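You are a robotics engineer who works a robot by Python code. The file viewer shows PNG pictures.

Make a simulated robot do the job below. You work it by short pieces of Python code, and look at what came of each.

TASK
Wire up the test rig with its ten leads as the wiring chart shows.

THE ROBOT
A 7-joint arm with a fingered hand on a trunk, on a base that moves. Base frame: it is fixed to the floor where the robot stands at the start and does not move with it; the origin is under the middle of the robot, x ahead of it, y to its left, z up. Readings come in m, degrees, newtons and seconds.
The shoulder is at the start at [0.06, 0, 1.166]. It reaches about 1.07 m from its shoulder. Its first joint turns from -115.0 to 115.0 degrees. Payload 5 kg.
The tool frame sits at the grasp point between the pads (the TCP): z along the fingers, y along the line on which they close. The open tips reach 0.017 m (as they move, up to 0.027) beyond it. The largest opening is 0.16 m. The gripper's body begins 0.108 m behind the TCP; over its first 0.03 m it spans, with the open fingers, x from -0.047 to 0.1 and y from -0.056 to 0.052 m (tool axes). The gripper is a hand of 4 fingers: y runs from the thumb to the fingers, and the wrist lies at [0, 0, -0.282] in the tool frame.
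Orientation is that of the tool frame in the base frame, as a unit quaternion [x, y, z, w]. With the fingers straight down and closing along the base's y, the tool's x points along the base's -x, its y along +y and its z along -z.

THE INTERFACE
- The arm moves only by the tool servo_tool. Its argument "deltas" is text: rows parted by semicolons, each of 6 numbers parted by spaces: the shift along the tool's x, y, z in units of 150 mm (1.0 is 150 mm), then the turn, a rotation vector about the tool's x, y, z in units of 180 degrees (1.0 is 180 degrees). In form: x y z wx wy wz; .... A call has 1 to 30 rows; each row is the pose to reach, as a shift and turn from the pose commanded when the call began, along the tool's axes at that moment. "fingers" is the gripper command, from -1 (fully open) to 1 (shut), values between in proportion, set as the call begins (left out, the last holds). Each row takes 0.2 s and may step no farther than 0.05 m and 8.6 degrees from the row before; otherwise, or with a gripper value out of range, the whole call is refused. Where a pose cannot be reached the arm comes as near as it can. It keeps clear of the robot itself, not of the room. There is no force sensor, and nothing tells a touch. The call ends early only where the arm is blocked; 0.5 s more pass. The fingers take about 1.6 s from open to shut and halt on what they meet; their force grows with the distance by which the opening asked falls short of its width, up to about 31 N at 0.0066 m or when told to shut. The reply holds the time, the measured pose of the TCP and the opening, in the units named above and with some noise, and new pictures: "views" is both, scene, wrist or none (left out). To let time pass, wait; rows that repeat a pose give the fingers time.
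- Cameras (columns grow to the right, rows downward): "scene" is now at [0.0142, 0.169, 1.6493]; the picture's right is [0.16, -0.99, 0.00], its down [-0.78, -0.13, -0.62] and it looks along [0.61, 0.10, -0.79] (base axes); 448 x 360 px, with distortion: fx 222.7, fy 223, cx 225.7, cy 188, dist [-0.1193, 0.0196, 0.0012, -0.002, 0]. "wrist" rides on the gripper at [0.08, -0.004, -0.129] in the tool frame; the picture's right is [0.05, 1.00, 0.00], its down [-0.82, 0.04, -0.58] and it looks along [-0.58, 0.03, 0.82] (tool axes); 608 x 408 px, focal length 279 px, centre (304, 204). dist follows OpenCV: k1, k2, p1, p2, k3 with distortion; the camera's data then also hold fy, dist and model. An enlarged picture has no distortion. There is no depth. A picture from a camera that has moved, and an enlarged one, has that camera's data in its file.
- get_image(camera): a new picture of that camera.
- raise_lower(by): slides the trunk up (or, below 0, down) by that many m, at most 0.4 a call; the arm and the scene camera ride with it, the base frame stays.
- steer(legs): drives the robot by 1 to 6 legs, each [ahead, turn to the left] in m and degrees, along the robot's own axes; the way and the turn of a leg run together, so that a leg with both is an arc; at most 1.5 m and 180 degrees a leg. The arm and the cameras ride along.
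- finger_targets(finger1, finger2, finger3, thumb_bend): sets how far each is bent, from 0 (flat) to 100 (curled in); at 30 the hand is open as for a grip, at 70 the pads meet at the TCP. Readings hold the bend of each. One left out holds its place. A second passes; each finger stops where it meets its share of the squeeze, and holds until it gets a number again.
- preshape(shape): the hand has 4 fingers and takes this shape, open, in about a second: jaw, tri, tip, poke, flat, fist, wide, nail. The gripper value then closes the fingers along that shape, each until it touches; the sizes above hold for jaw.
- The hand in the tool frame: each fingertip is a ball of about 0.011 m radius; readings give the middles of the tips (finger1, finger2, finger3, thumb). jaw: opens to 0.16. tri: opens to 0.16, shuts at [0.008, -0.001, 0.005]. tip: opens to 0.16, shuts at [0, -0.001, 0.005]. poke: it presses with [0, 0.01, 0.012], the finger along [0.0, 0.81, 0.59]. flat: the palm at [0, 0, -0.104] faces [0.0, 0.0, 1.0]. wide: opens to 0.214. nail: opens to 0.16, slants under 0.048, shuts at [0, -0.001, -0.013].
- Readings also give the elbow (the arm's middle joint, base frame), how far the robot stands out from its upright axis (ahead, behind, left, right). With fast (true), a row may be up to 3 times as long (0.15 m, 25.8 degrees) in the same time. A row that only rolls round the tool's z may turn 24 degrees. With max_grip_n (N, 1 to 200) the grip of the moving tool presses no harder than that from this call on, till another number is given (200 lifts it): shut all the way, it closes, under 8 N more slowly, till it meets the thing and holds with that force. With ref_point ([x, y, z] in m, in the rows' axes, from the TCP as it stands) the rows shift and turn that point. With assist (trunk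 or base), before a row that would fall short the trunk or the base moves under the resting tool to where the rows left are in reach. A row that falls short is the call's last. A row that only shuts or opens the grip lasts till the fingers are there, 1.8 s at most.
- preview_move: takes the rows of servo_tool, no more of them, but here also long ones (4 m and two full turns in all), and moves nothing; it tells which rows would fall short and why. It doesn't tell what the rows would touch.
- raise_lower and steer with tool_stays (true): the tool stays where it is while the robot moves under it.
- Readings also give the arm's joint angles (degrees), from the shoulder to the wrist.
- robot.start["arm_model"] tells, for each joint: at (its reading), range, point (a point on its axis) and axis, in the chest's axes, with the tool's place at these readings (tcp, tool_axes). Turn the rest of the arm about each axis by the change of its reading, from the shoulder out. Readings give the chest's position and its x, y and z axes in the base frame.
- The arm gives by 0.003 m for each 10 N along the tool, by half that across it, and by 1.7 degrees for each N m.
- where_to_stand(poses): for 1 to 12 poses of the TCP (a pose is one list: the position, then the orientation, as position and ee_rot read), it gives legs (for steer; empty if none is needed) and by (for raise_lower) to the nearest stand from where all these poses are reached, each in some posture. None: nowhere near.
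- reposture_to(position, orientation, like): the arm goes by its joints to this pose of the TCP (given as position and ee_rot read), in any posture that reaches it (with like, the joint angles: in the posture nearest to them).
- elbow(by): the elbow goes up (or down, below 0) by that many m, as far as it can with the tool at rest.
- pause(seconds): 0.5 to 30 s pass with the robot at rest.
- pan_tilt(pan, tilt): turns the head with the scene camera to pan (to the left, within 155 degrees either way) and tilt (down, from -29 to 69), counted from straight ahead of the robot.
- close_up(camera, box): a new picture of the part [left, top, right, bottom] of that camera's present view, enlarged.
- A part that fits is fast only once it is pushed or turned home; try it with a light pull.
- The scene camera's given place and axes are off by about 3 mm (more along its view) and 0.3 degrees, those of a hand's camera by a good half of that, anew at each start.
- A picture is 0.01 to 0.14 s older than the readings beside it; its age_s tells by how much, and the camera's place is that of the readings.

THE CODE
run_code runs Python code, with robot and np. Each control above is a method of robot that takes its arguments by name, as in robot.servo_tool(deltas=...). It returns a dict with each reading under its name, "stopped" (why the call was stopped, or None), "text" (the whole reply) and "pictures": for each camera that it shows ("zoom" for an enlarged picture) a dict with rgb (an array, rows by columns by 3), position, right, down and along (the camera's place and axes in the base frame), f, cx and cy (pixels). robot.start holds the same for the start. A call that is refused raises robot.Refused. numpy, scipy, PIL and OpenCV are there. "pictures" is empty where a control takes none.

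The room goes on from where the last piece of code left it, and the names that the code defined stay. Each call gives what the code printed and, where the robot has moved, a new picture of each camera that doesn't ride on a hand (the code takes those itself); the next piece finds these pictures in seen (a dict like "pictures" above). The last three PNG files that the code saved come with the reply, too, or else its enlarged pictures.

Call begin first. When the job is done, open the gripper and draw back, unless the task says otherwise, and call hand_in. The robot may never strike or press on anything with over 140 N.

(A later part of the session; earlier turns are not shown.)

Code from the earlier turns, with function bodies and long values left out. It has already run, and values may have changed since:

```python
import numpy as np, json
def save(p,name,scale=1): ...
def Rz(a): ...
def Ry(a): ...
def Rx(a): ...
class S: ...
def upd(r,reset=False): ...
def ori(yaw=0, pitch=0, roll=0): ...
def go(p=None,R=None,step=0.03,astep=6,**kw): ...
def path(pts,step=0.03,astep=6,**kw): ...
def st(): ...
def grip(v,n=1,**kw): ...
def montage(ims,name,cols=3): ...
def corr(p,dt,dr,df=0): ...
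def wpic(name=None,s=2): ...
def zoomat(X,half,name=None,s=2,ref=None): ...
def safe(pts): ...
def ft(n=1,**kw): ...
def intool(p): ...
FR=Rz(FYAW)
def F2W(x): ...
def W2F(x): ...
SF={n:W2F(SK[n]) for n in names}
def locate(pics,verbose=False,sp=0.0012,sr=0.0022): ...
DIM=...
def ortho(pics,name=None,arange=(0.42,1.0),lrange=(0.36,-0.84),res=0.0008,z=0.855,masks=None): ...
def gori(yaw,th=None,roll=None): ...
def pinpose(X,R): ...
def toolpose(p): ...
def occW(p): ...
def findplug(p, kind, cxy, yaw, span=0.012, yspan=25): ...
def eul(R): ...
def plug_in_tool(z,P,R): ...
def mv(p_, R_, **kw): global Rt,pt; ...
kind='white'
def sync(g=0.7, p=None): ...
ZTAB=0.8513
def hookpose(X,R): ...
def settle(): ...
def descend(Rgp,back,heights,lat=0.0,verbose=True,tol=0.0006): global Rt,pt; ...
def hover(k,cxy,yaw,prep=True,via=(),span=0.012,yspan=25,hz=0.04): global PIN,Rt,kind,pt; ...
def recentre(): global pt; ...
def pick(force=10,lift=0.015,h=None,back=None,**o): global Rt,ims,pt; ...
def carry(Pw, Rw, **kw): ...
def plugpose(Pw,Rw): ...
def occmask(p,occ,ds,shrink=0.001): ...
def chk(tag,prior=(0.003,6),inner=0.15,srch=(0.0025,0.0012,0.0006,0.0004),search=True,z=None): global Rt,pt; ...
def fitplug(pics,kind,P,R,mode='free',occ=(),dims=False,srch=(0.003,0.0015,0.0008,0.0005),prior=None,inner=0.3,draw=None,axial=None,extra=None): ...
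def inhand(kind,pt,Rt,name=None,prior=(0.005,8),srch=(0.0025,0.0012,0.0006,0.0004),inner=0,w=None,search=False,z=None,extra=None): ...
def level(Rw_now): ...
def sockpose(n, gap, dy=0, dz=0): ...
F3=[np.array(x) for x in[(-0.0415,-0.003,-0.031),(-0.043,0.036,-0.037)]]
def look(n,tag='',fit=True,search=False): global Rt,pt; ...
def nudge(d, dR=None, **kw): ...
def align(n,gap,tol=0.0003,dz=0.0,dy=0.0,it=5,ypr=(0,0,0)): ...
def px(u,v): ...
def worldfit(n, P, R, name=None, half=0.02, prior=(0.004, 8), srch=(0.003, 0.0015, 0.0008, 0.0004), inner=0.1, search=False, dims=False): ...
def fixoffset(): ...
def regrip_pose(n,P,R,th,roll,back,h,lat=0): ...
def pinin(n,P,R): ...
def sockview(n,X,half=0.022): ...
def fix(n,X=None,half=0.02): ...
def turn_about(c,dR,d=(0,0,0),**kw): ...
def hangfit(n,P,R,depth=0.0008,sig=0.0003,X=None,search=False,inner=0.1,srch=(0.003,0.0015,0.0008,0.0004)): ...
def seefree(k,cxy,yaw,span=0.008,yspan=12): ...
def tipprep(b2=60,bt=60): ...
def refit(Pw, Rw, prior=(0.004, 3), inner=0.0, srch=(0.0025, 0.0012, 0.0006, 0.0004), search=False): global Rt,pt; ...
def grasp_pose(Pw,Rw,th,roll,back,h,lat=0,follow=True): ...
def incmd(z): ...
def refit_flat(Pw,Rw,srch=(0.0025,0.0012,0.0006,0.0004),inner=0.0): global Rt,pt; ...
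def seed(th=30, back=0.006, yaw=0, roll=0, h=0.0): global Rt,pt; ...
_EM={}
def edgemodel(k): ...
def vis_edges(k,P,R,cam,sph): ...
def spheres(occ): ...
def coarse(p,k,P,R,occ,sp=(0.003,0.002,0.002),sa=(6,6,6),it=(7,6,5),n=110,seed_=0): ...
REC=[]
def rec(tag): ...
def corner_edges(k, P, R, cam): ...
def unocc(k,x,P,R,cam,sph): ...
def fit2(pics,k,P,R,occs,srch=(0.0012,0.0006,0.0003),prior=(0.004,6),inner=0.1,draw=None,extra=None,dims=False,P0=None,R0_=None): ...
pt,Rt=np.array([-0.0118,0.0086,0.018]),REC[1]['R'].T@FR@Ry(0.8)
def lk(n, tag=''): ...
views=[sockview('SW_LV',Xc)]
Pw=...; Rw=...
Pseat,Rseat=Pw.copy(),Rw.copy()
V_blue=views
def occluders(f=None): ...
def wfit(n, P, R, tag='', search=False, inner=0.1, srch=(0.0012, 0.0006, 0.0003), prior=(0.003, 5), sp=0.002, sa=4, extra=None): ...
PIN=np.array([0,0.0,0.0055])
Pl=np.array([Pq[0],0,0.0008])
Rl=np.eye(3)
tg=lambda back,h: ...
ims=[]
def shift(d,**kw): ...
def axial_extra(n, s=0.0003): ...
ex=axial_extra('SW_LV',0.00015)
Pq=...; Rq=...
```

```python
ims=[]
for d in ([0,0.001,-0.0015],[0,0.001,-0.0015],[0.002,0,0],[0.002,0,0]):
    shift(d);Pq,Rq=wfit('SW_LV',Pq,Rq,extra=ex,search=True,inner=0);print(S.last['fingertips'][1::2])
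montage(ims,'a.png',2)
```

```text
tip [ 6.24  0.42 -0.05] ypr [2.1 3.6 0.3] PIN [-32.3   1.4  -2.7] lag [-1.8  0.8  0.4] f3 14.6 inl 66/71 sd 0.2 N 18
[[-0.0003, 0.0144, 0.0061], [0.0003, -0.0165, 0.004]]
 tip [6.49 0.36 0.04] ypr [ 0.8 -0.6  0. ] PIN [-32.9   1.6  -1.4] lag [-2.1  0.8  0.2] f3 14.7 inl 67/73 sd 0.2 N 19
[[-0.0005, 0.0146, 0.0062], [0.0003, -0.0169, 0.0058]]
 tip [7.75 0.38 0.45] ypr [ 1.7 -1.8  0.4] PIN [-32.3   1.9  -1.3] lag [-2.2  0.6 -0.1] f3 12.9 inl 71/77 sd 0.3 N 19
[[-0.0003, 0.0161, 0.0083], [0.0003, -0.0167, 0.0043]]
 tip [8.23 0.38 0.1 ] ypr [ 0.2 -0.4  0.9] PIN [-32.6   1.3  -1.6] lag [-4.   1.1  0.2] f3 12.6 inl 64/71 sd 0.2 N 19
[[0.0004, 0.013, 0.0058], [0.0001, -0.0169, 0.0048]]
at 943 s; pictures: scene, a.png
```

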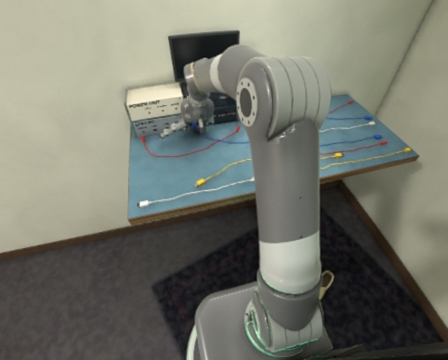

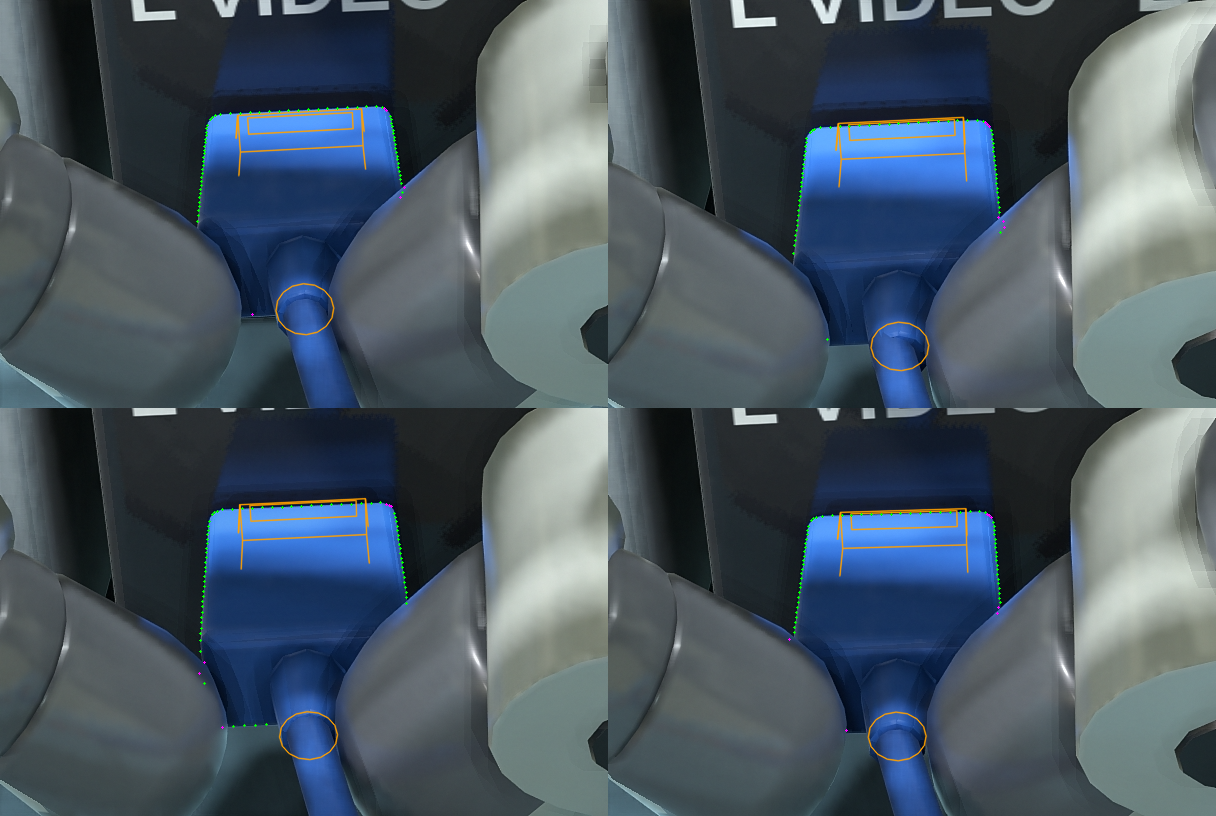

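```python
ims=[]
shift([0.002,0,0]);Pq,Rq=wfit('SW_LV',Pq,Rq,extra=ex,inner=0);print(S.last['fingertips'][1::2])
shift([-0.010,0,0]);ft(1,finger2=61,thumb_bend=61)
go(S.p+[-0.01,0,0.02],step=0.008)
Xc=F2W(SF['SW_LV']+[-0.012,0,0]);views=[sockview('SW_LV',Xc)]
pts=[(np.array([0.77,0.04,0.93]),ori(10,30,5)),(np.array([0.785,-0.01,0.925]),ori(52,30,0))]
if safe(pts):
    path(pts);views.append(sockview('SW_LV',Xc))
dr=[];Pw,Rw,info=fit2(views,'blue',F2W(SF['SW_LV']+[-0.001,0,0]),FR,[()]*len(views),srch=(0.002,0.0012,0.0006,0.0003),dims=True,draw=dr,inner=0)
print(((W2F(Pw)-SF['SW_LV'])*1e3).round(2),eul(FR.T@Rw).round(2),info);montage(dr,'a.png',2);save(views[-1],'z.png',2)
```

```text
tip [8.3  0.39 0.12] ypr [0.2 0.1 0.8] PIN [-32.4   1.4  -1.6] lag [-5.8  1.1  0.6] f3 12.3 inl 63/71 sd 0.2 N 17
[[0.0004, 0.013, 0.0058], [0.0001, -0.0169, 0.0048]]
locate n 31 rms 0.83 [ 0.95  0.5  -0.24] [ 0.11 -0.05 -0.01]
locate n 41 rms 0.9 [-0.14  0.72 -0.16] [-0.    0.09 -0.03]
[-0.46  0.39  0.09] [-0.07 -1.56  0.22] {'n': 205, 'inl': 178, 'rms': 0.045, 'sd': 0.06, 'D': [26.46, 19.95, 10.64]}
at 950 s; pictures: scene, a.png, z.png
```

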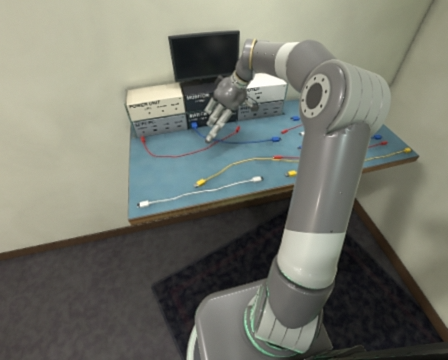

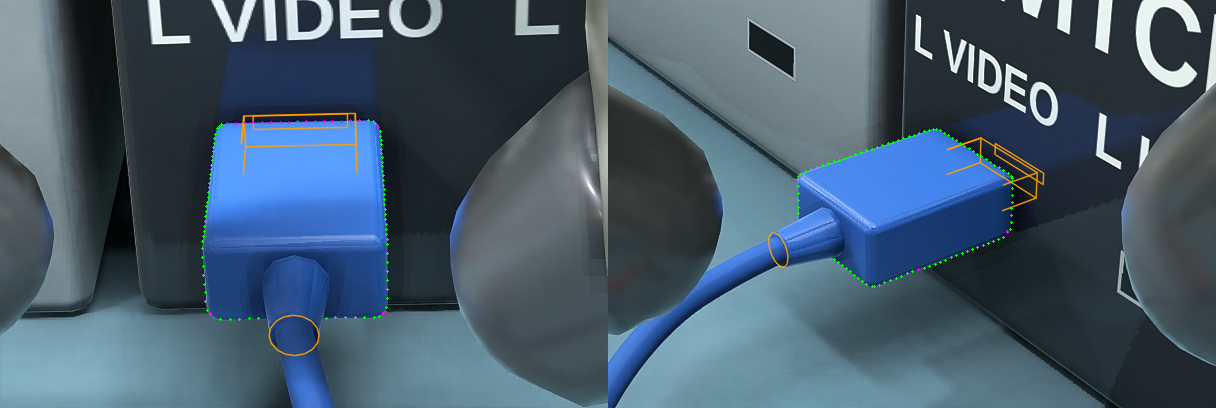

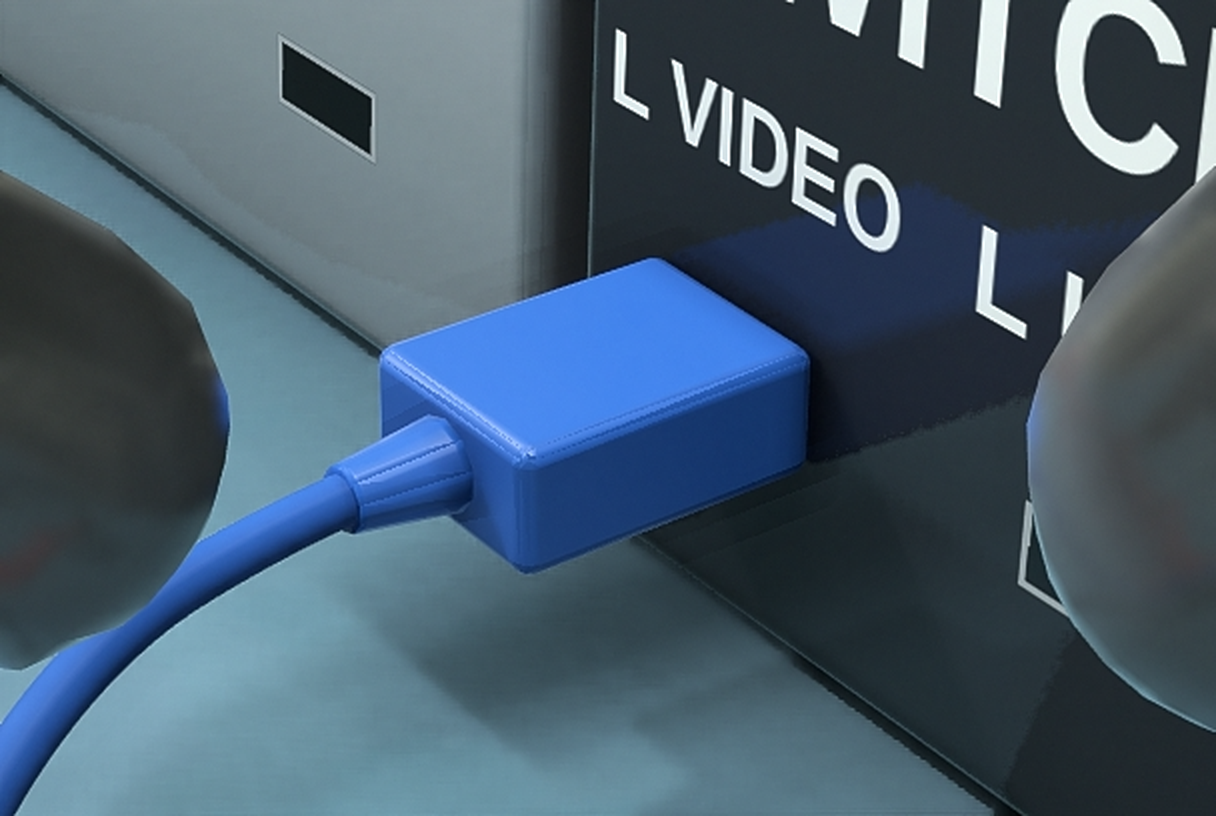

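```python
DIM['blue'].update(L=0.02643,W=0.01985,H=0.01077);_EM.pop('blue',None)
DONE=['SW_LV']
def openhand():
    upd(robot.preshape(shape='nail'))
def scan(ls=(0.08,),name='a.png',a=0.53,z=1.13,**kw):
    ws=[]
    for l in ls:
        yaw=0 if l>-0.1 else -25
        pts=[(np.array([a,l,z]),gori(yaw,5,0))]
        if safe(pts): path(pts)
        settle();sync(0.8);w=wpic();dt,dr_,n=locate([w]);ws.append(corr(w,dt,dr_))
    S.ov=ws;return ortho(ws,name,z=ZTAB+0.005,**kw)
go(S.p+[-0.08,0,0.08],ori(10,20,0))
openhand()
scan((-0.3,0.0),res=0.0009,arange=(0.42,0.9));save(S.ov[-1],'w.png')
```

```text
at 960 s; pictures: scene, a.png, w.png
```

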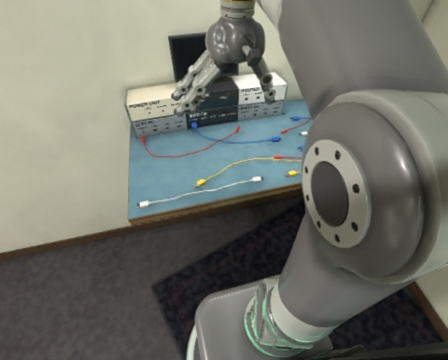

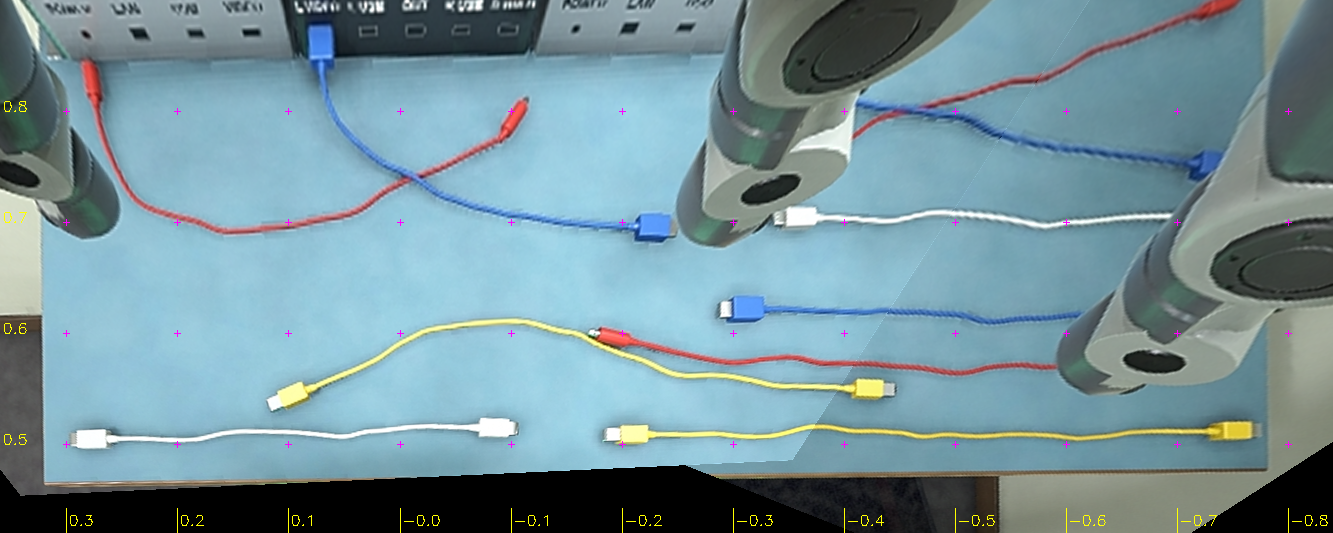

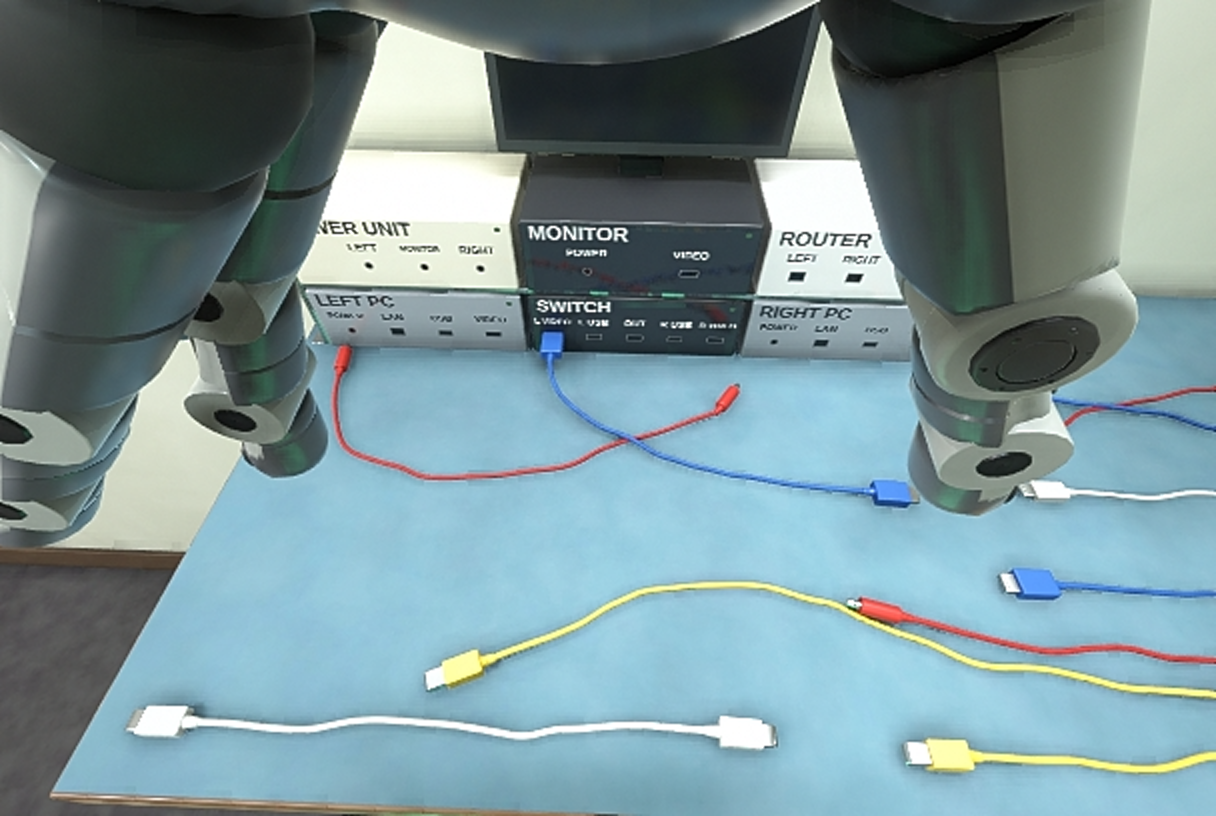

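```python
def tfit(tag='',search=False,inner=0.1,prior=(0.004,6),sp=(0.003,0.002,0.002),sa=6,srch=(0.0012,0.0006,0.0003),extra=None,quiet=False):
    # refit the plug's pose in the tool frame
    global pt,Rt
    w=wpic();S.w=w;t,R=toolpose(w);z=zoomat(t+R@(pt-Rt@[DIM[kind]['L']/2-0.002,0,0]),0.02,ref=w,s=1);S.z=z;zt=intool(z);dr=[];p0,R0q=pt,Rt
    if search: pt,Rt=coarse(zt,kind,pt,Rt,occluders(),sp=sp,sa=sa)
    pt,Rt,info=fit2([zt],kind,pt,Rt,[occluders()],srch=srch,inner=inner,prior=prior,draw=dr,extra=extra,P0=p0,R0_=R0q)
    S.dr=dr[0] if dr else z['rgb'];ims.append(S.dr);S.info=info;f=np.array(S.last['fingertips'])
    if not quiet: print(tag,'at',(S.p+S.R@(pt-Rt@[DIM[kind]['L']/2,0,0])).round(4),'ypr',eul(S.R@Rt).round(1),'PIN',(Rt.T@(PIN-pt)*1e3).round(1),'f',(Rt.T@(f[1]-pt)*1e3).round(1),'th',(Rt.T@(f[3]-pt)*1e3).round(1),'inl %d/%d sd %.1f'%(info['inl'],info['n'],info['sd']))
    return info
_unocc=unocc
def tipsph(k):
    D=DIM[k]
    if k=='red': return [[x,0,0,0.003] for x in(0.002,0.005,0.008)]
    r=D['h']/2+0.0004;n=int(np.ceil(D['w']/D['h']))+1
    return [[x,y,0,r] for x in np.linspace(r,D['T']-r*0.7,3) for y in np.linspace(-D['w']/2+r*0.7,D['w']/2-r*0.7,n)]
_vis=vis_edges
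def vis_edges(k,P,R,cam,sph):
    if (R.T@(cam-P))[0]>-0.01:
        ts=np.array(tipsph(k));sph=np.r_[sph,np.c_[P+ts[:,:3]@R.T,ts[:,3]]]
    return _vis(k,P,R,cam,sph)
def travel(pts,**kw):
    if not safe(pts): raise RuntimeError('not in reach')
    path(pts,**kw)
    if not S.ok: raise RuntimeError('stopped')
NP={'blue':0.0021,'white':0.0009,'yel':0.0027,'red':-0.0058}
def npose(Pw,Rw,h,th,roll,rev,back,dyaw=0):
    y=eul(Rw)[0];X=Pw+Rw@[-(DIM[kind]['L']-back),0,0]+[0,0,h]
    return pinpose(X,gori(y+(180 if rev else 0)+dyaw,th,roll))
def nhover(k,cxy,heading,rev=False,th=3,roll=3,via=(),span=0.010,yspan=20,back=0.012,gap=0.005):
    global kind,PIN,pt,Rt,ims
    kind=k;ims=[];PIN=np.array([0,-0.0008,-0.001]);S.np=dict(th=th,roll=roll,rev=rev,back=back);S.vopen=1-(DIM[k]['W']+gap)/0.08
    if S.last['shape']!='nail' or S.last['bend'][2]>50: upd(robot.preshape(shape='nail'))
    Rw=Rz(heading);Pw=np.array([cxy[0],cxy[1],ZTAB+DIM[k]['H']/2])+Rw@[DIM[k]['L']/2,0,0]
    tg=npose(Pw,Rw,0.035,**S.np);pts=list(via)+[(tg[0]+[0,0,0.03],tg[1]),tg]
    if np.linalg.norm(S.p-tg[0])<0.04: pts=[tg]
    travel(pts,fingers=S.vopen,max_grip_n=200);grip(S.vopen,1);settle();sync(0.8)
    w=wpic();P,R=findplug(w,k,cxy,heading,span,yspan);pt,Rt=plug_in_tool(w,P,R)
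    tfit('seen',search=True,prior=(0.005,(1.5,1.5,10)),sa=(1,1.5,4))
def approach(posefn,hs,tol=(0.0015,0.001,0.0007),n=3,prior=(0.005,(1,1,3)),inner=0.1):
    # come down on a plug that lies still; posefn(Pw,Rw,h) gives the hand's pose
    hs=list(hs);k=0
    for h in hs+[hs[-1]]*n:
        mv(*posefn(S.p+S.R@pt,S.R@Rt,h),step=0.008,astep=4);settle();tfit(prior=prior,quiet=True,inner=inner,srch=(0.002,0.001,0.0005,0.0003));k+=1
        e=Rz(eul(S.R@Rt)[0]).T@(S.p-posefn(S.p+S.R@pt,S.R@Rt,h)[0])
        print('h %.1f'%(h*1e3),'off',(e*1e3).round(1),'read',((S.mp-S.p)*1e3).round(1),'ypr',eul(S.R@Rt).round(1),'z %.1f'%((S.mp+S.mR@(pt-Rt@[DIM[kind]['L']/2,0,0]))[2]*1e3-ZTAB*1e3),'inl %d/%d'%(S.info['inl'],S.info['n']))
        if k>=len(hs):
            if (abs(e)<tol).all(): return True
            if k>len(hs) and e[2]>0.0007 and pe-e[2]<0.0003: print('touching');return False
        pe=e[2]
    return False
def ngrab(force=6,lift=0.02,h=None):
    global ims
    h=NP[kind] if h is None else h
    approach(lambda P,R,h_:npose(P,R,h_,**S.np),(h+0.009,h));ims=ims[-1:]
    grip(1.0,2,max_grip_n=force);settle()
    go(S.p+[0,0,lift],step=0.006);settle();tfit('lifted',search=True);print(S.last['gripper_width'],S.last['fingertips'])
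def shw(n=4,cols=2): montage(ims[-n:],'a.png',cols)
nhover('yel',(0.543,0.098),113,rev=True,via=[(np.array([0.55,0.08,1.0]),gori(-45,5,0))])
ngrab();shw();save(S.w,'w.png')
```

```text
seen at [0.5424 0.0992 0.8637] ypr [112.9   0.3   2.3] PIN [-14.    2.6  29.4] f [-13.2 -17.1  42.5] th [-13.7  25.6  40.3] inl 73/95 sd 0.7
h 11.7 off [-0.8  0.2 -0.8] read [ 1.6 -0.  -2.3] ypr [112.7   0.3   2. ] z 10.9 inl 73/95
h 2.7 off [-0.7 -1.2 -0.3] read [ 2.5  0.1 -2.6] ypr [112.4   0.4   2.1] z 10.9 inl 76/95
h 2.7 off [ 0.7 -0.   1.6] read [ 2.  -0.4 -0.1] ypr [112.6   0.3   2.3] z 11.7 inl 76/94
touching
lifted at [0.5414 0.0992 0.8681] ypr [112.8   2.4  -0.3] PIN [-11.8   0.   19.5] f [-11.8  -8.7  31.1] th [-11.4  10.2  32.3] inl 63/64 sd 0.4
0.0 [[0.0311, 0.094, 0.0048], [-0.0001, 0.0085, -0.0122], [-0.0294, 0.1058, 0.0002], [0.0001, -0.0104, -0.0143]]
at 972 s; pictures: scene, a.png, w.png
```

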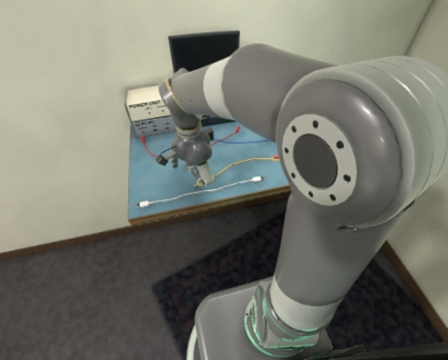

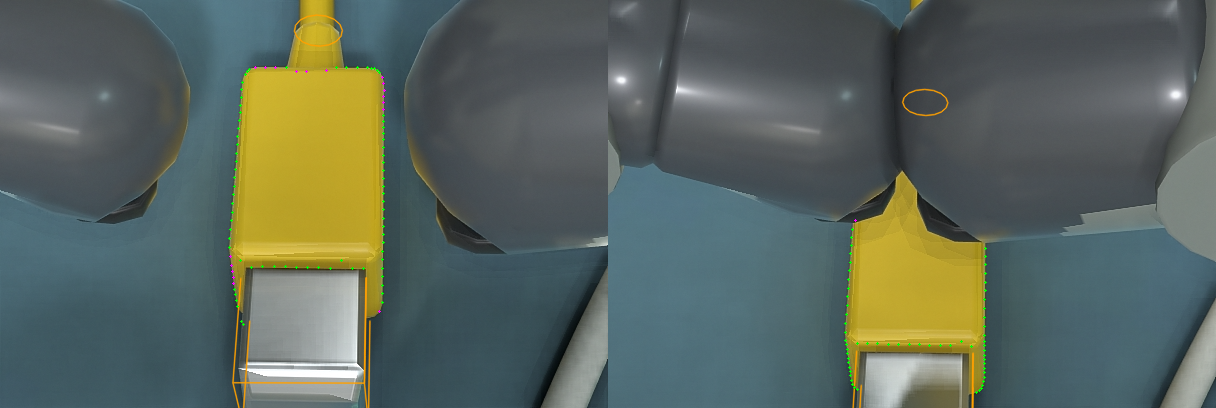

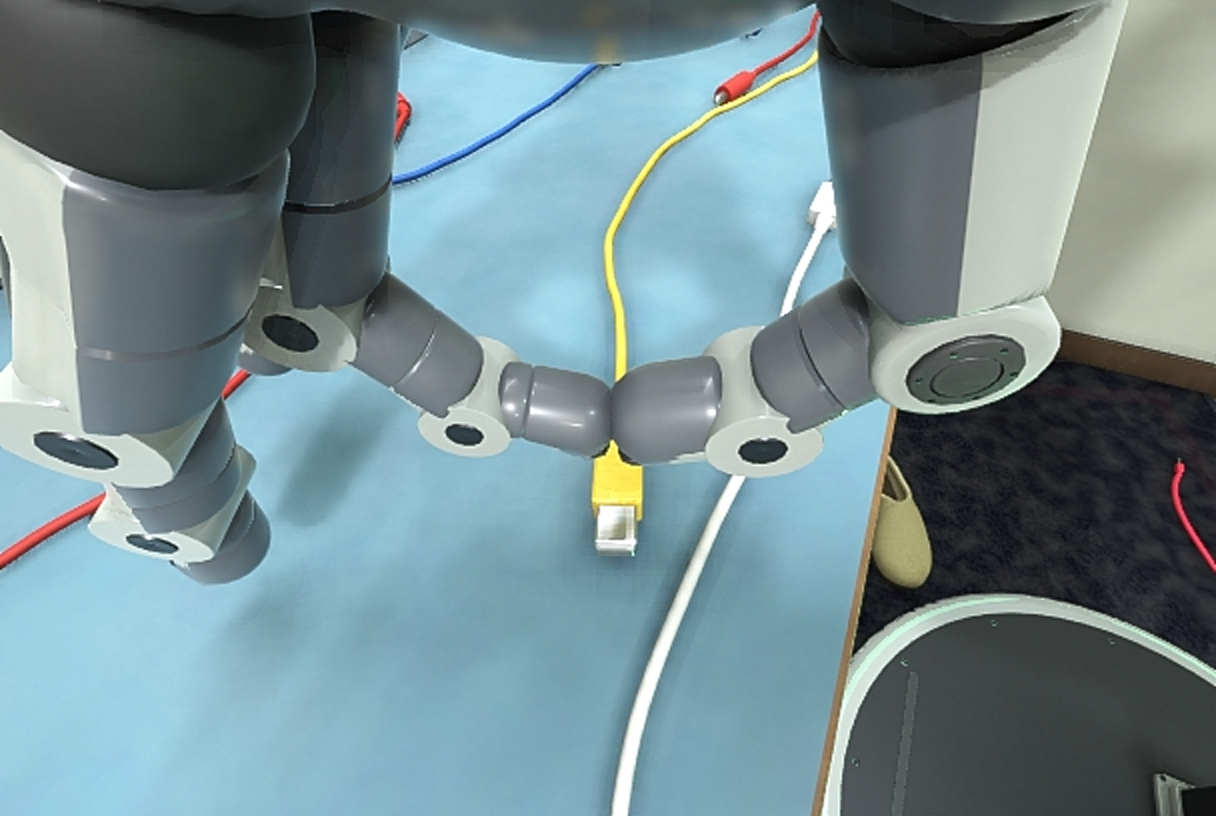

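```python
grip(0.3,2,max_grip_n=200);go(S.p+[0,0,0.02])
def caldims(k,cxy,heading,yaws,th=15,hz=0.03):
    global kind,ims
    kind=k;out=[];ims=[]
    for y in yaws:
        R=gori(y,th,3);X=np.array([cxy[0],cxy[1],ZTAB+hz])
        travel([(X-R@[0,0,0.0],R)]);settle()
        ws=[wpic() for _ in range(3)];w=ws[0];P,Rr=findplug(w,k,cxy,heading,0.006,10)
        z=zoomat(P-Rr@[DIM[k]['L']/2,0,0],0.02,ref=w,s=1);z['position']=np.mean([q['position'] for q in ws+[z]],0)
        P,Rr=coarse(z,k,P,Rr,occW(z),sp=(0.002,0.002,0.001),sa=(1,1,3));dr=[]
        def exz(Pn,Rn): return [3*((Pn-Rn@[DIM[k]['L']/2,0,0])[2]-ZTAB-DIM[k]['H']/2)/0.0002]
        P,Rr,info=fit2([z],k,P,Rr,[occW(z)],dims=True,inner=0.1,draw=dr,extra=exz,prior=(0.01,(1,1,10)),srch=(0.0015,0.0008,0.0004));ims.append(dr[0])
        print(y,P.round(4),eul(Rr).round(1),info);out.append(info['D'])
    return np.array(out)
Dy=caldims('yel',(0.5424,0.0992),113,(-30,10,-110,-150));print(Dy.mean(0));shw()
```

```text
-30 [0.5402 0.1055 0.8572] [112.9   0.3   0. ] {'n': 127, 'inl': 123, 'rms': 0.034, 'sd': 0.22, 'D': [23.65, 14.84, 12.73]}
10 [0.5401 0.1065 0.8571] [112.1   1.1  -1. ] {'n': 115, 'inl': 102, 'rms': 0.039, 'sd': 0.21, 'D': [23.54, 15.12, 12.01]}
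-110 [0.5398 0.1069 0.8573] [1.13e+02 1.00e-01 3.00e-01] {'n': 127, 'inl': 123, 'rms': 0.04, 'sd': 0.23, 'D': [23.43, 14.8, 12.6]}
-150 [0.5397 0.1056 0.8571] [113.7   1.    0.3] {'n': 102, 'inl': 89, 'rms': 0.038, 'sd': 0.21, 'D': [23.49, 15.09, 12.13]}
[23.5275 14.9625 12.3675]
at 985 s; pictures: scene, a.png
```

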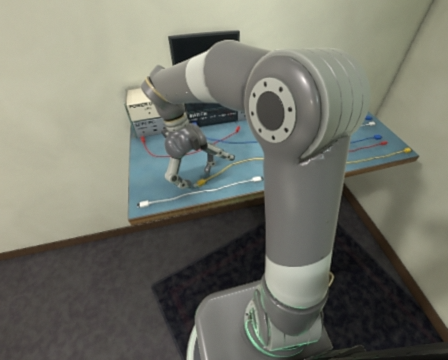

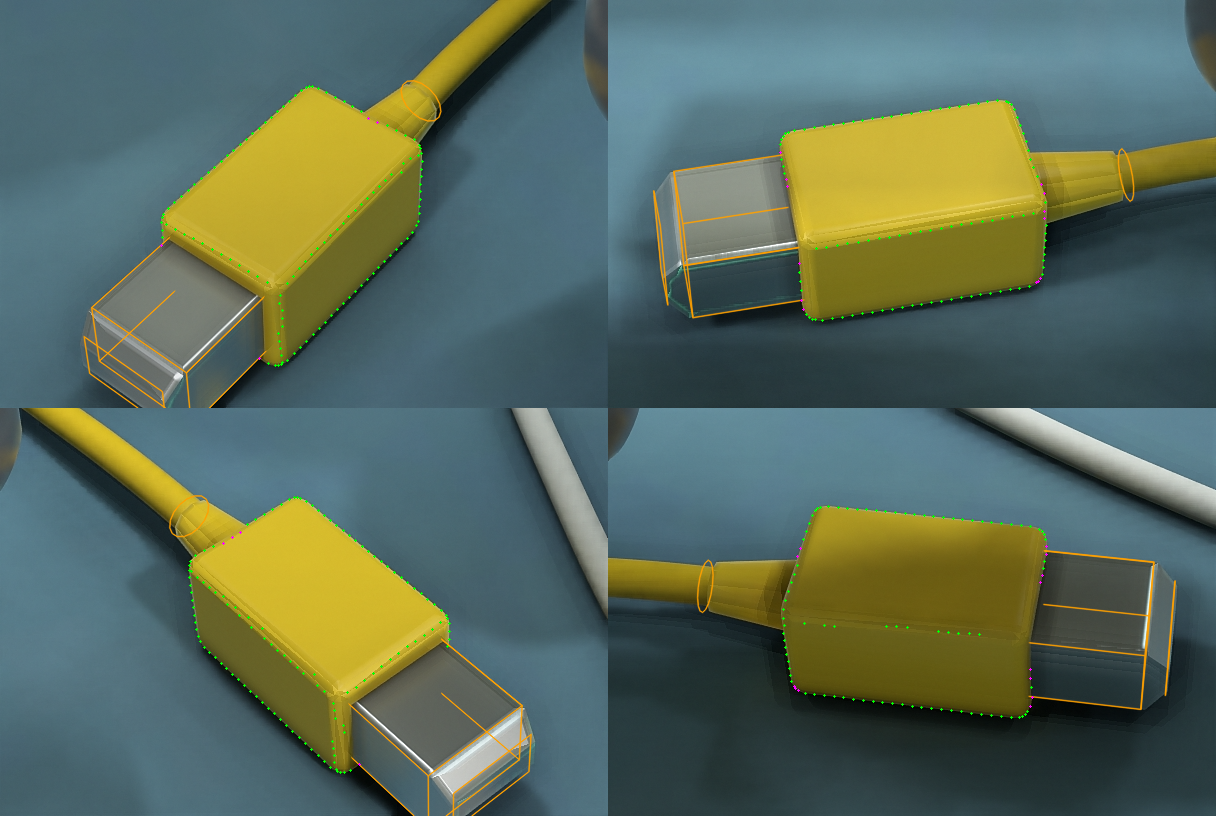

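```python
go(S.p+[0,0,0.04])
Dw=caldims('white',(0.515,-0.087),-91,(-140,-115,-60,-35));print(Dw.mean(0));shw();save(wpic(),'w.png')
```

```text
-140 [ 0.5147 -0.0974  0.8553] [-92.    0.2   0.2] {'n': 134, 'inl': 133, 'rms': 0.029, 'sd': 0.22, 'D': [25.68, 15.7, 8.93]}
-115 [ 0.5133 -0.0975  0.8555] [-91.7  -0.7   0.6] {'n': 106, 'inl': 104, 'rms': 0.03, 'sd': 0.26, 'D': [25.38, 15.74, 8.88]}
-60 [ 0.5159 -0.0969  0.8552] [-91.7   0.3   0.5] {'n': 138, 'inl': 135, 'rms': 0.034, 'sd': 0.23, 'D': [25.63, 15.71, 8.8]}
-35 [ 0.5148 -0.0965  0.8553] [-91.7   0.    0.1] {'n': 136, 'inl': 136, 'rms': 0.033, 'sd': 0.21, 'D': [25.65, 15.61, 8.63]}
[25.585 15.69   8.81 ]
at 995 s; pictures: scene, a.png, w.png
```

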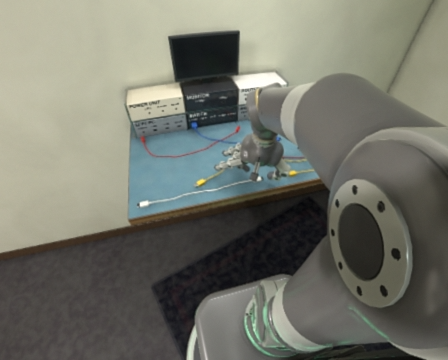

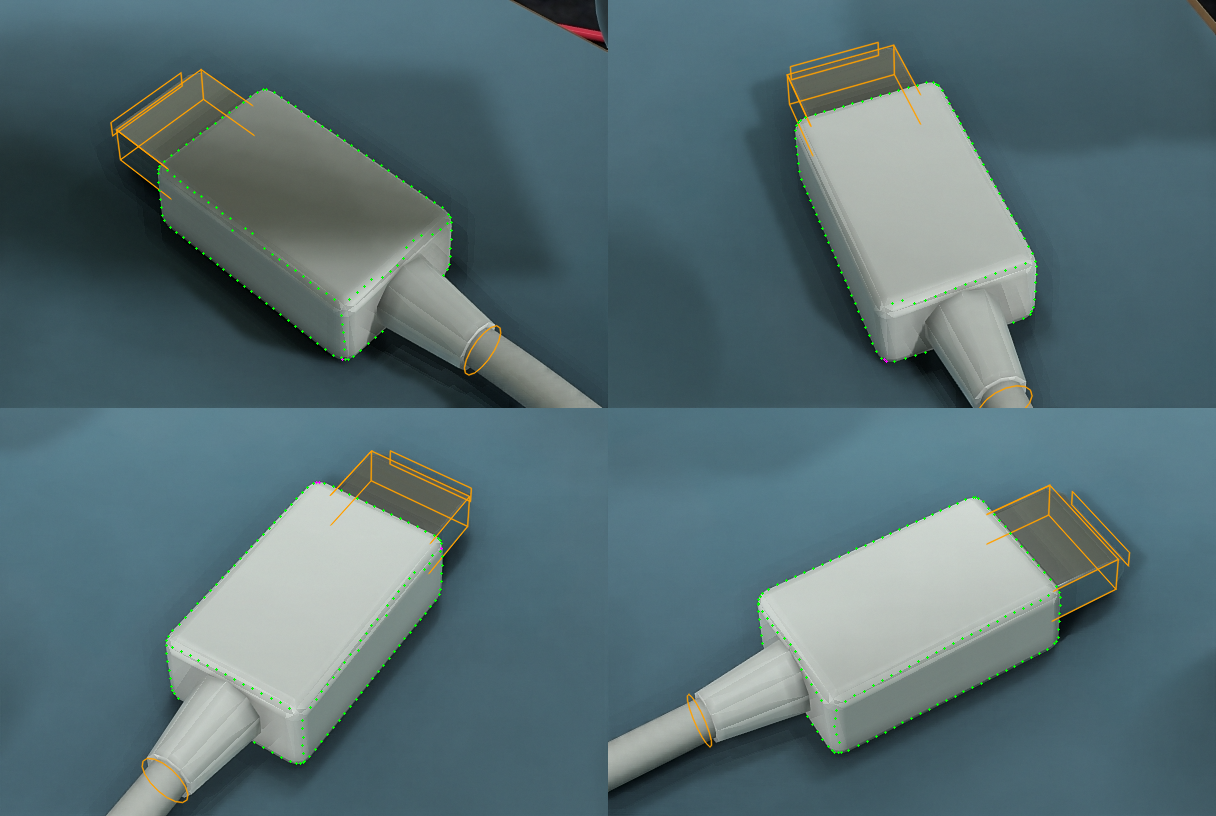

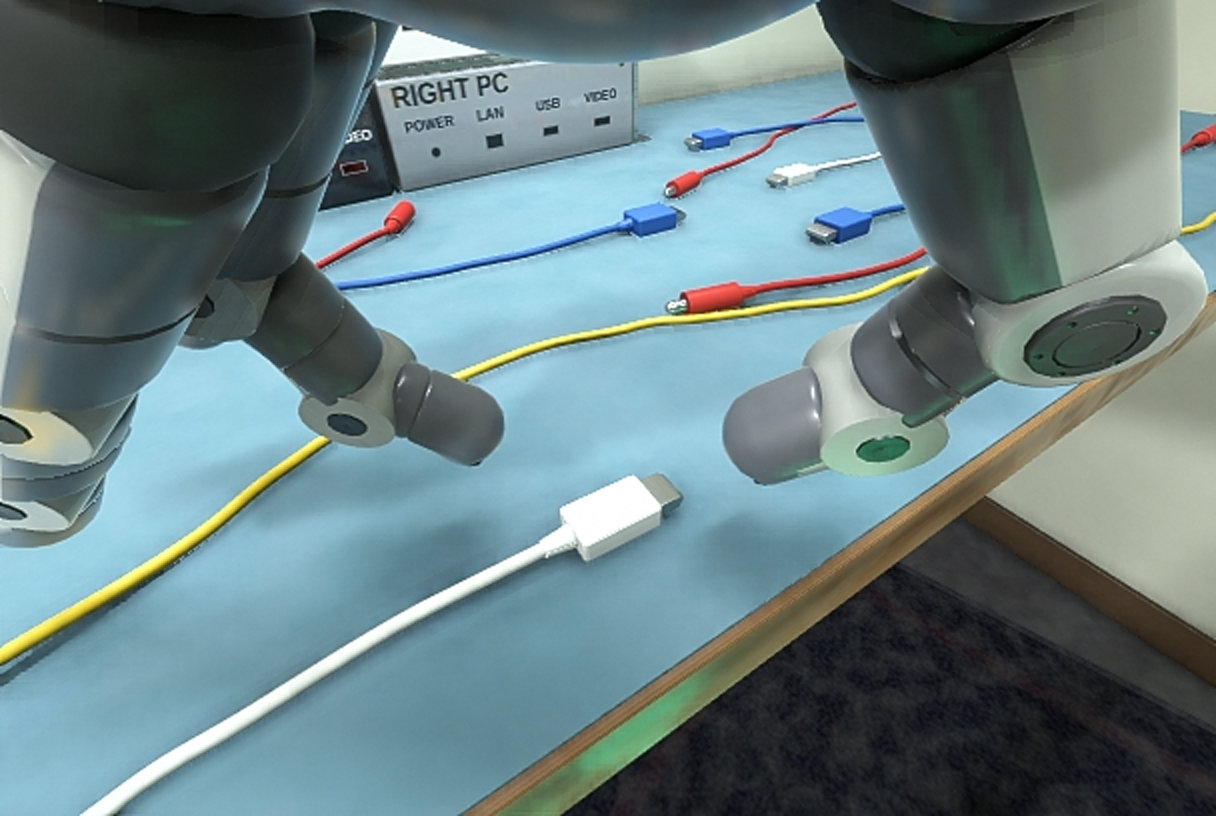

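```python
DIM['yel'].update(L=0.02355,W=0.01485,H=0.01265);DIM['white'].update(L=0.02562,W=0.0157,H=0.00885);_EM.clear()
NP={'blue':0.0021,'white':0.0012,'yel':0.0029,'red':-0.0058}
def zprior(zax,s=0.0012):
    return lambda Pn,Rn:[2*((S.mp+S.mR@(Pn-Rn@[DIM[kind]['L']/2,0,0]))[2]-zax)/s]
def approach(posefn,hs,tol=(0.0015,0.001,0.0007),n=3,prior=(0.005,(1,1,3)),inner=0.1,zax=None):
    hs=list(hs);k=0
    for h in hs+[hs[-1]]*n:
        mv(*posefn(S.p+S.R@pt,S.R@Rt,h),step=0.008,astep=4);settle();tfit(prior=prior,quiet=True,inner=inner,srch=(0.002,0.001,0.0005,0.0003),extra=zprior(zax) if zax else None);k+=1
        e=Rz(eul(S.R@Rt)[0]).T@(S.p-posefn(S.p+S.R@pt,S.R@Rt,h)[0])
        print('h %.1f'%(h*1e3),'off',(e*1e3).round(1),'read',((S.mp-S.p)*1e3).round(1),'ypr',eul(S.R@Rt).round(1),'z %.1f'%((S.mp+S.mR@(pt-Rt@[DIM[kind]['L']/2,0,0]))[2]*1e3-ZTAB*1e3),'inl %d/%d'%(S.info['inl'],S.info['n']))
        if k>=len(hs):
            if (abs(e)<tol).all(): return True
            if k>len(hs) and e[2]>0.0007 and pe>0.0007 and pe-e[2]<0.0003: print('touching');return False
        pe=e[2]
    return False
def ngrab(force=6,lift=0.02,h=None):
    global ims
    h=NP[kind] if h is None else h
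    approach(lambda P,R,h_:npose(P,R,h_,**S.np),(h+0.009,h),zax=ZTAB+DIM[kind]['H']/2);ims=ims[-1:]
    grip(1.0,2,max_grip_n=force);settle()
    go(S.p+[0,0,lift],step=0.006);settle();tfit('lifted',search=True);print(S.last['gripper_width'],S.last['fingertips'])
nhover('yel',(0.5424,0.0992),113,rev=True)
ngrab();shw()
```

```text
seen at [0.545  0.0947 0.8568] ypr [112.8   0.    0.5] PIN [-6.6  0.8 36.4] f [ -6.1 -20.1  48.5] th [-5.6 23.8 47.6] inl 96/101 sd 0.4
h 11.9 off [-1.8 -0.8 -1.2] read [ 1.8 -0.6 -0.2] ypr [ 1.128e+02 -1.000e-01  8.000e-01] z 6.6 inl 92/100
h 2.9 off [ 1.   0.2 -0.4] read [ 0.9 -1.   0.3] ypr [112.8  -0.    0.6] z 7.5 inl 94/98
lifted at [0.5435 0.0954 0.8792] ypr [113.    1.4  -2.3] PIN [-11.1  -0.3   1.7] f [-11.3 -14.   12.5] th [-11.   17.   15.1] inl 53/58 sd 0.4
0.0072 [[0.0302, 0.0948, 0.0039], [-0.0005, 0.013, -0.0116], [-0.0294, 0.0946, 0.0038], [-0.0004, -0.018, -0.0146]]
at 1005 s; pictures: scene, a.png
```

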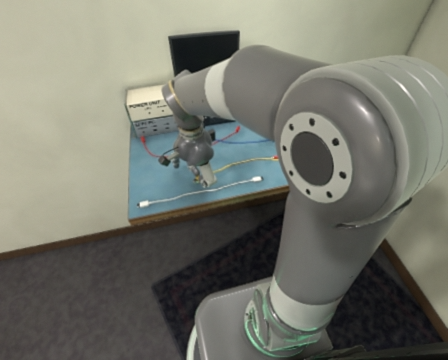

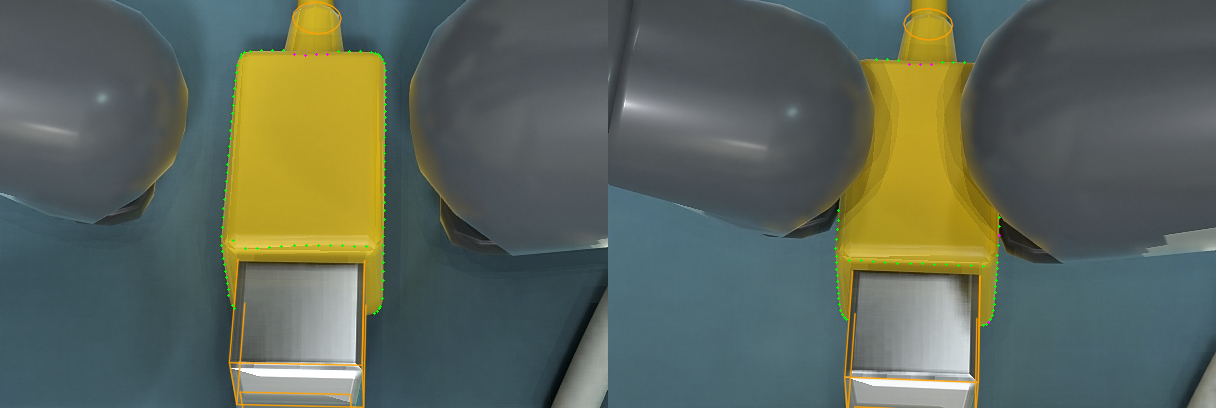

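```python
def held_pose(c,heading,droll=0.0,pitch=0.0):
    # hand pose that puts the held plug's middle at c, level (plus a small roll that lifts the idle fingers)
    sg=-1 if S.np['rev'] else 1
    if kind=='red':
        x=Rt[:,0];y=np.array([0,sg,0.]);y-=x*(x@y);y/=np.linalg.norm(y);Rq_=np.stack([x,y,np.cross(x,y)],1);R=Rz(heading)@Ry(pitch)@Rx(sg*(S.np['roll']+droll))@Rq_.T
    else: R=Rz(heading)@Ry(pitch)@Rx(sg*droll)@Rt.T
    return (np.array(c,float)-R@(pt-Rt@[DIM[kind]['L']/2,0,0]),R)
def nrelease(up=0.04):
    grip(min(S.vopen,0.72)-0.03,2,max_grip_n=200);settle()
    mv(S.p+[0,0,0.012],S.R,step=0.004);mv(S.p+[0,0,up-0.012],S.R,step=0.015);settle()
def nplace(cxy,heading,via=(),droll=3):
    c=np.array([cxy[0],cxy[1],ZTAB+DIM[kind]['H']/2])
    pts=[held_pose(v[:3],v[3]) for v in via]+[held_pose(c+[0,0,0.02],heading,droll)]
    travel(pts,step=0.02,astep=5);settle();sync(0.8);tfit('carried',search=True)
    go(*held_pose(c+[0,0,0.001],heading,droll),step=0.005);nrelease();tfit('laid',search=True,extra=zprior(c[2]),sa=(3,3,8))
    return S.p+S.R@pt,S.R@Rt
ims=[]
PED=('yel',)+nplace((0.635,0.19),42,via=[(0.57,0.15,0.89,85)])
shw();save(S.w,'w.png');st()
```

```text
carried at [0.6354 0.1909 0.8758] ypr [42.2 -3.3 -3.2] PIN [-11.2  -0.3   1.3] f [-10.9 -14.   12.1] th [-10.4  17.   14.7] inl 54/55 sd 0.4
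laid at [0.6373 0.1908 0.8576] ypr [46.9  2.4 -0. ] PIN [-15.2   0.8  42.3] f [-17.4 -22.7  54.1] th [-12.5  26.   54.4] inl 86/100 sd 0.4
t 1014.8 p [0.6352 0.1886 0.9004] err mm [-0.9 -0.9  1.4] rot err [-0.12  0.08  0.04] w 0.0247 q [-7.6, 22.6, 19.8, 85.7, -40.2, 92.3, 50.6] trunk [-0.516, 0.474]
at 1015 s; pictures: scene, a.png, w.png
```

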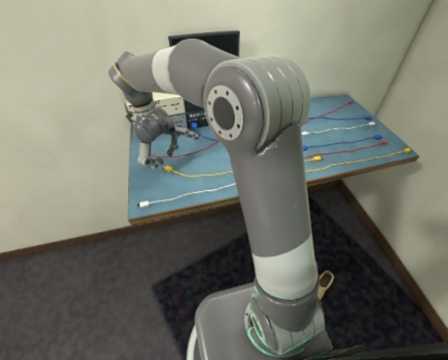

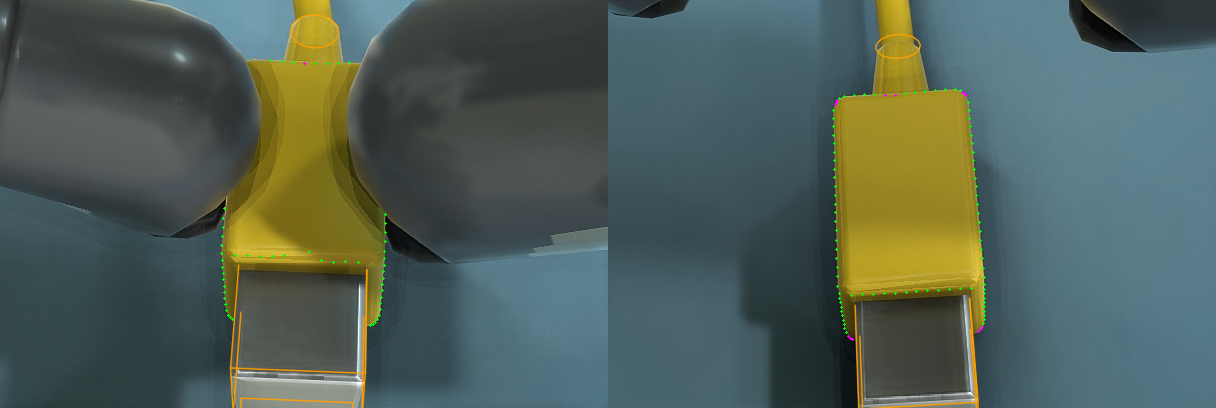

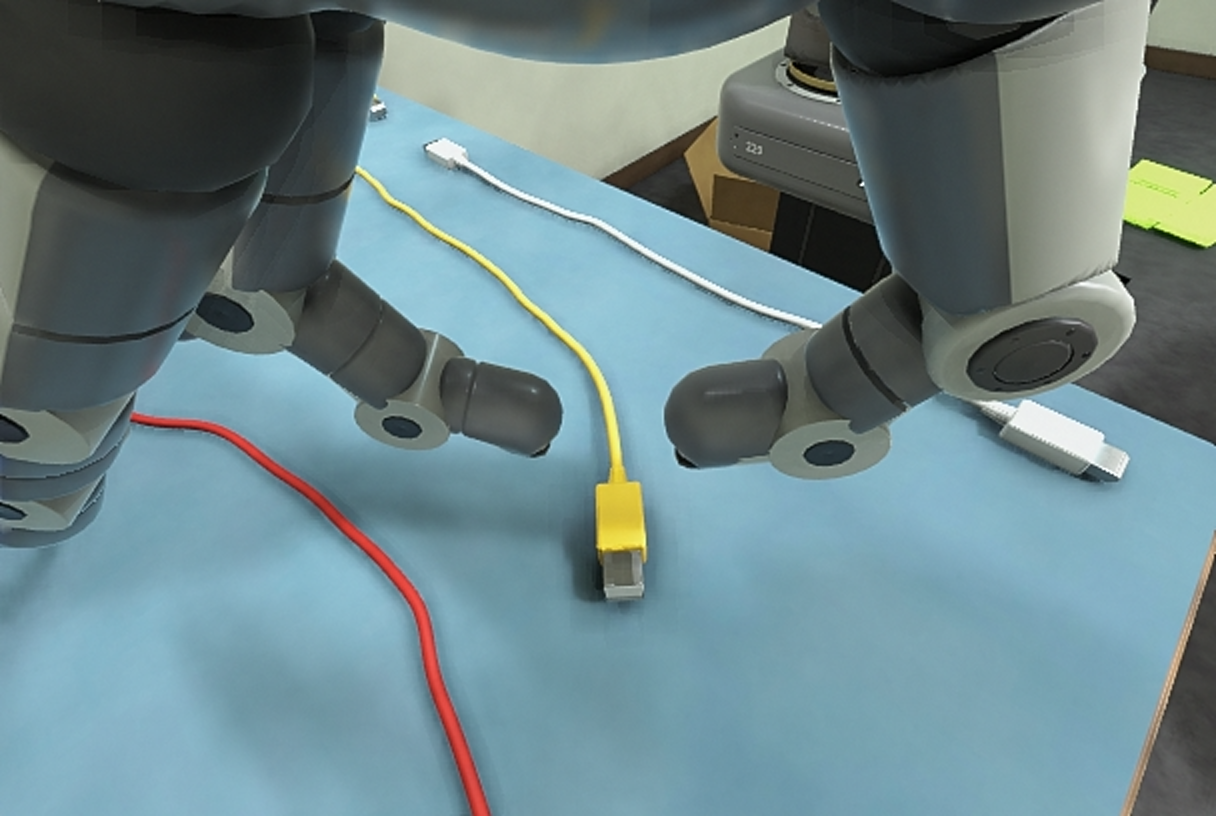

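```python
nhover('red',(0.829,0.277),8,th=15,roll=0,back=0.010,via=[(np.array([0.66,0.2,0.95]),gori(-90,8,2)),(np.array([0.76,0.26,0.95]),gori(0,15,0))])
ngrab(force=5,h=-0.0047);shw()
```

```text
seen at [0.8243 0.2762 0.8591] ypr [ 8.9  1.5 -0.1] PIN [-12.9  -0.6  34.4] f [-16.3  19.   45.4] th [-16.8 -20.2  46.6] inl 91/96 sd 0.3
h 4.3 off [ 0.4 -0.2  0.5] read [ 0.6 -1.8  0.1] ypr [ 8.7  0.9 -0.1] z 7.4 inl 90/95
h -4.7 off [1.  1.  0.5] read [1.7 0.3 0.7] ypr [ 8.5  0.8 -0.1] z 7.6 inl 77/82
lifted at [0.8233 0.2766 0.8772] ypr [ 9.6  0.5 -0.1] PIN [-16.5  -0.2  -3.2] f [-19.9  12.9   7.5] th [-19.9 -14.6   9.2] inl 34/39 sd 0.9
0.0045 [[0.0299, 0.0999, 0.0023], [0.0007, 0.0123, -0.0123], [-0.0307, 0.1003, 0.0028], [-0.0002, -0.0152, -0.0139]]
at 1030 s; pictures: scene, a.png
```

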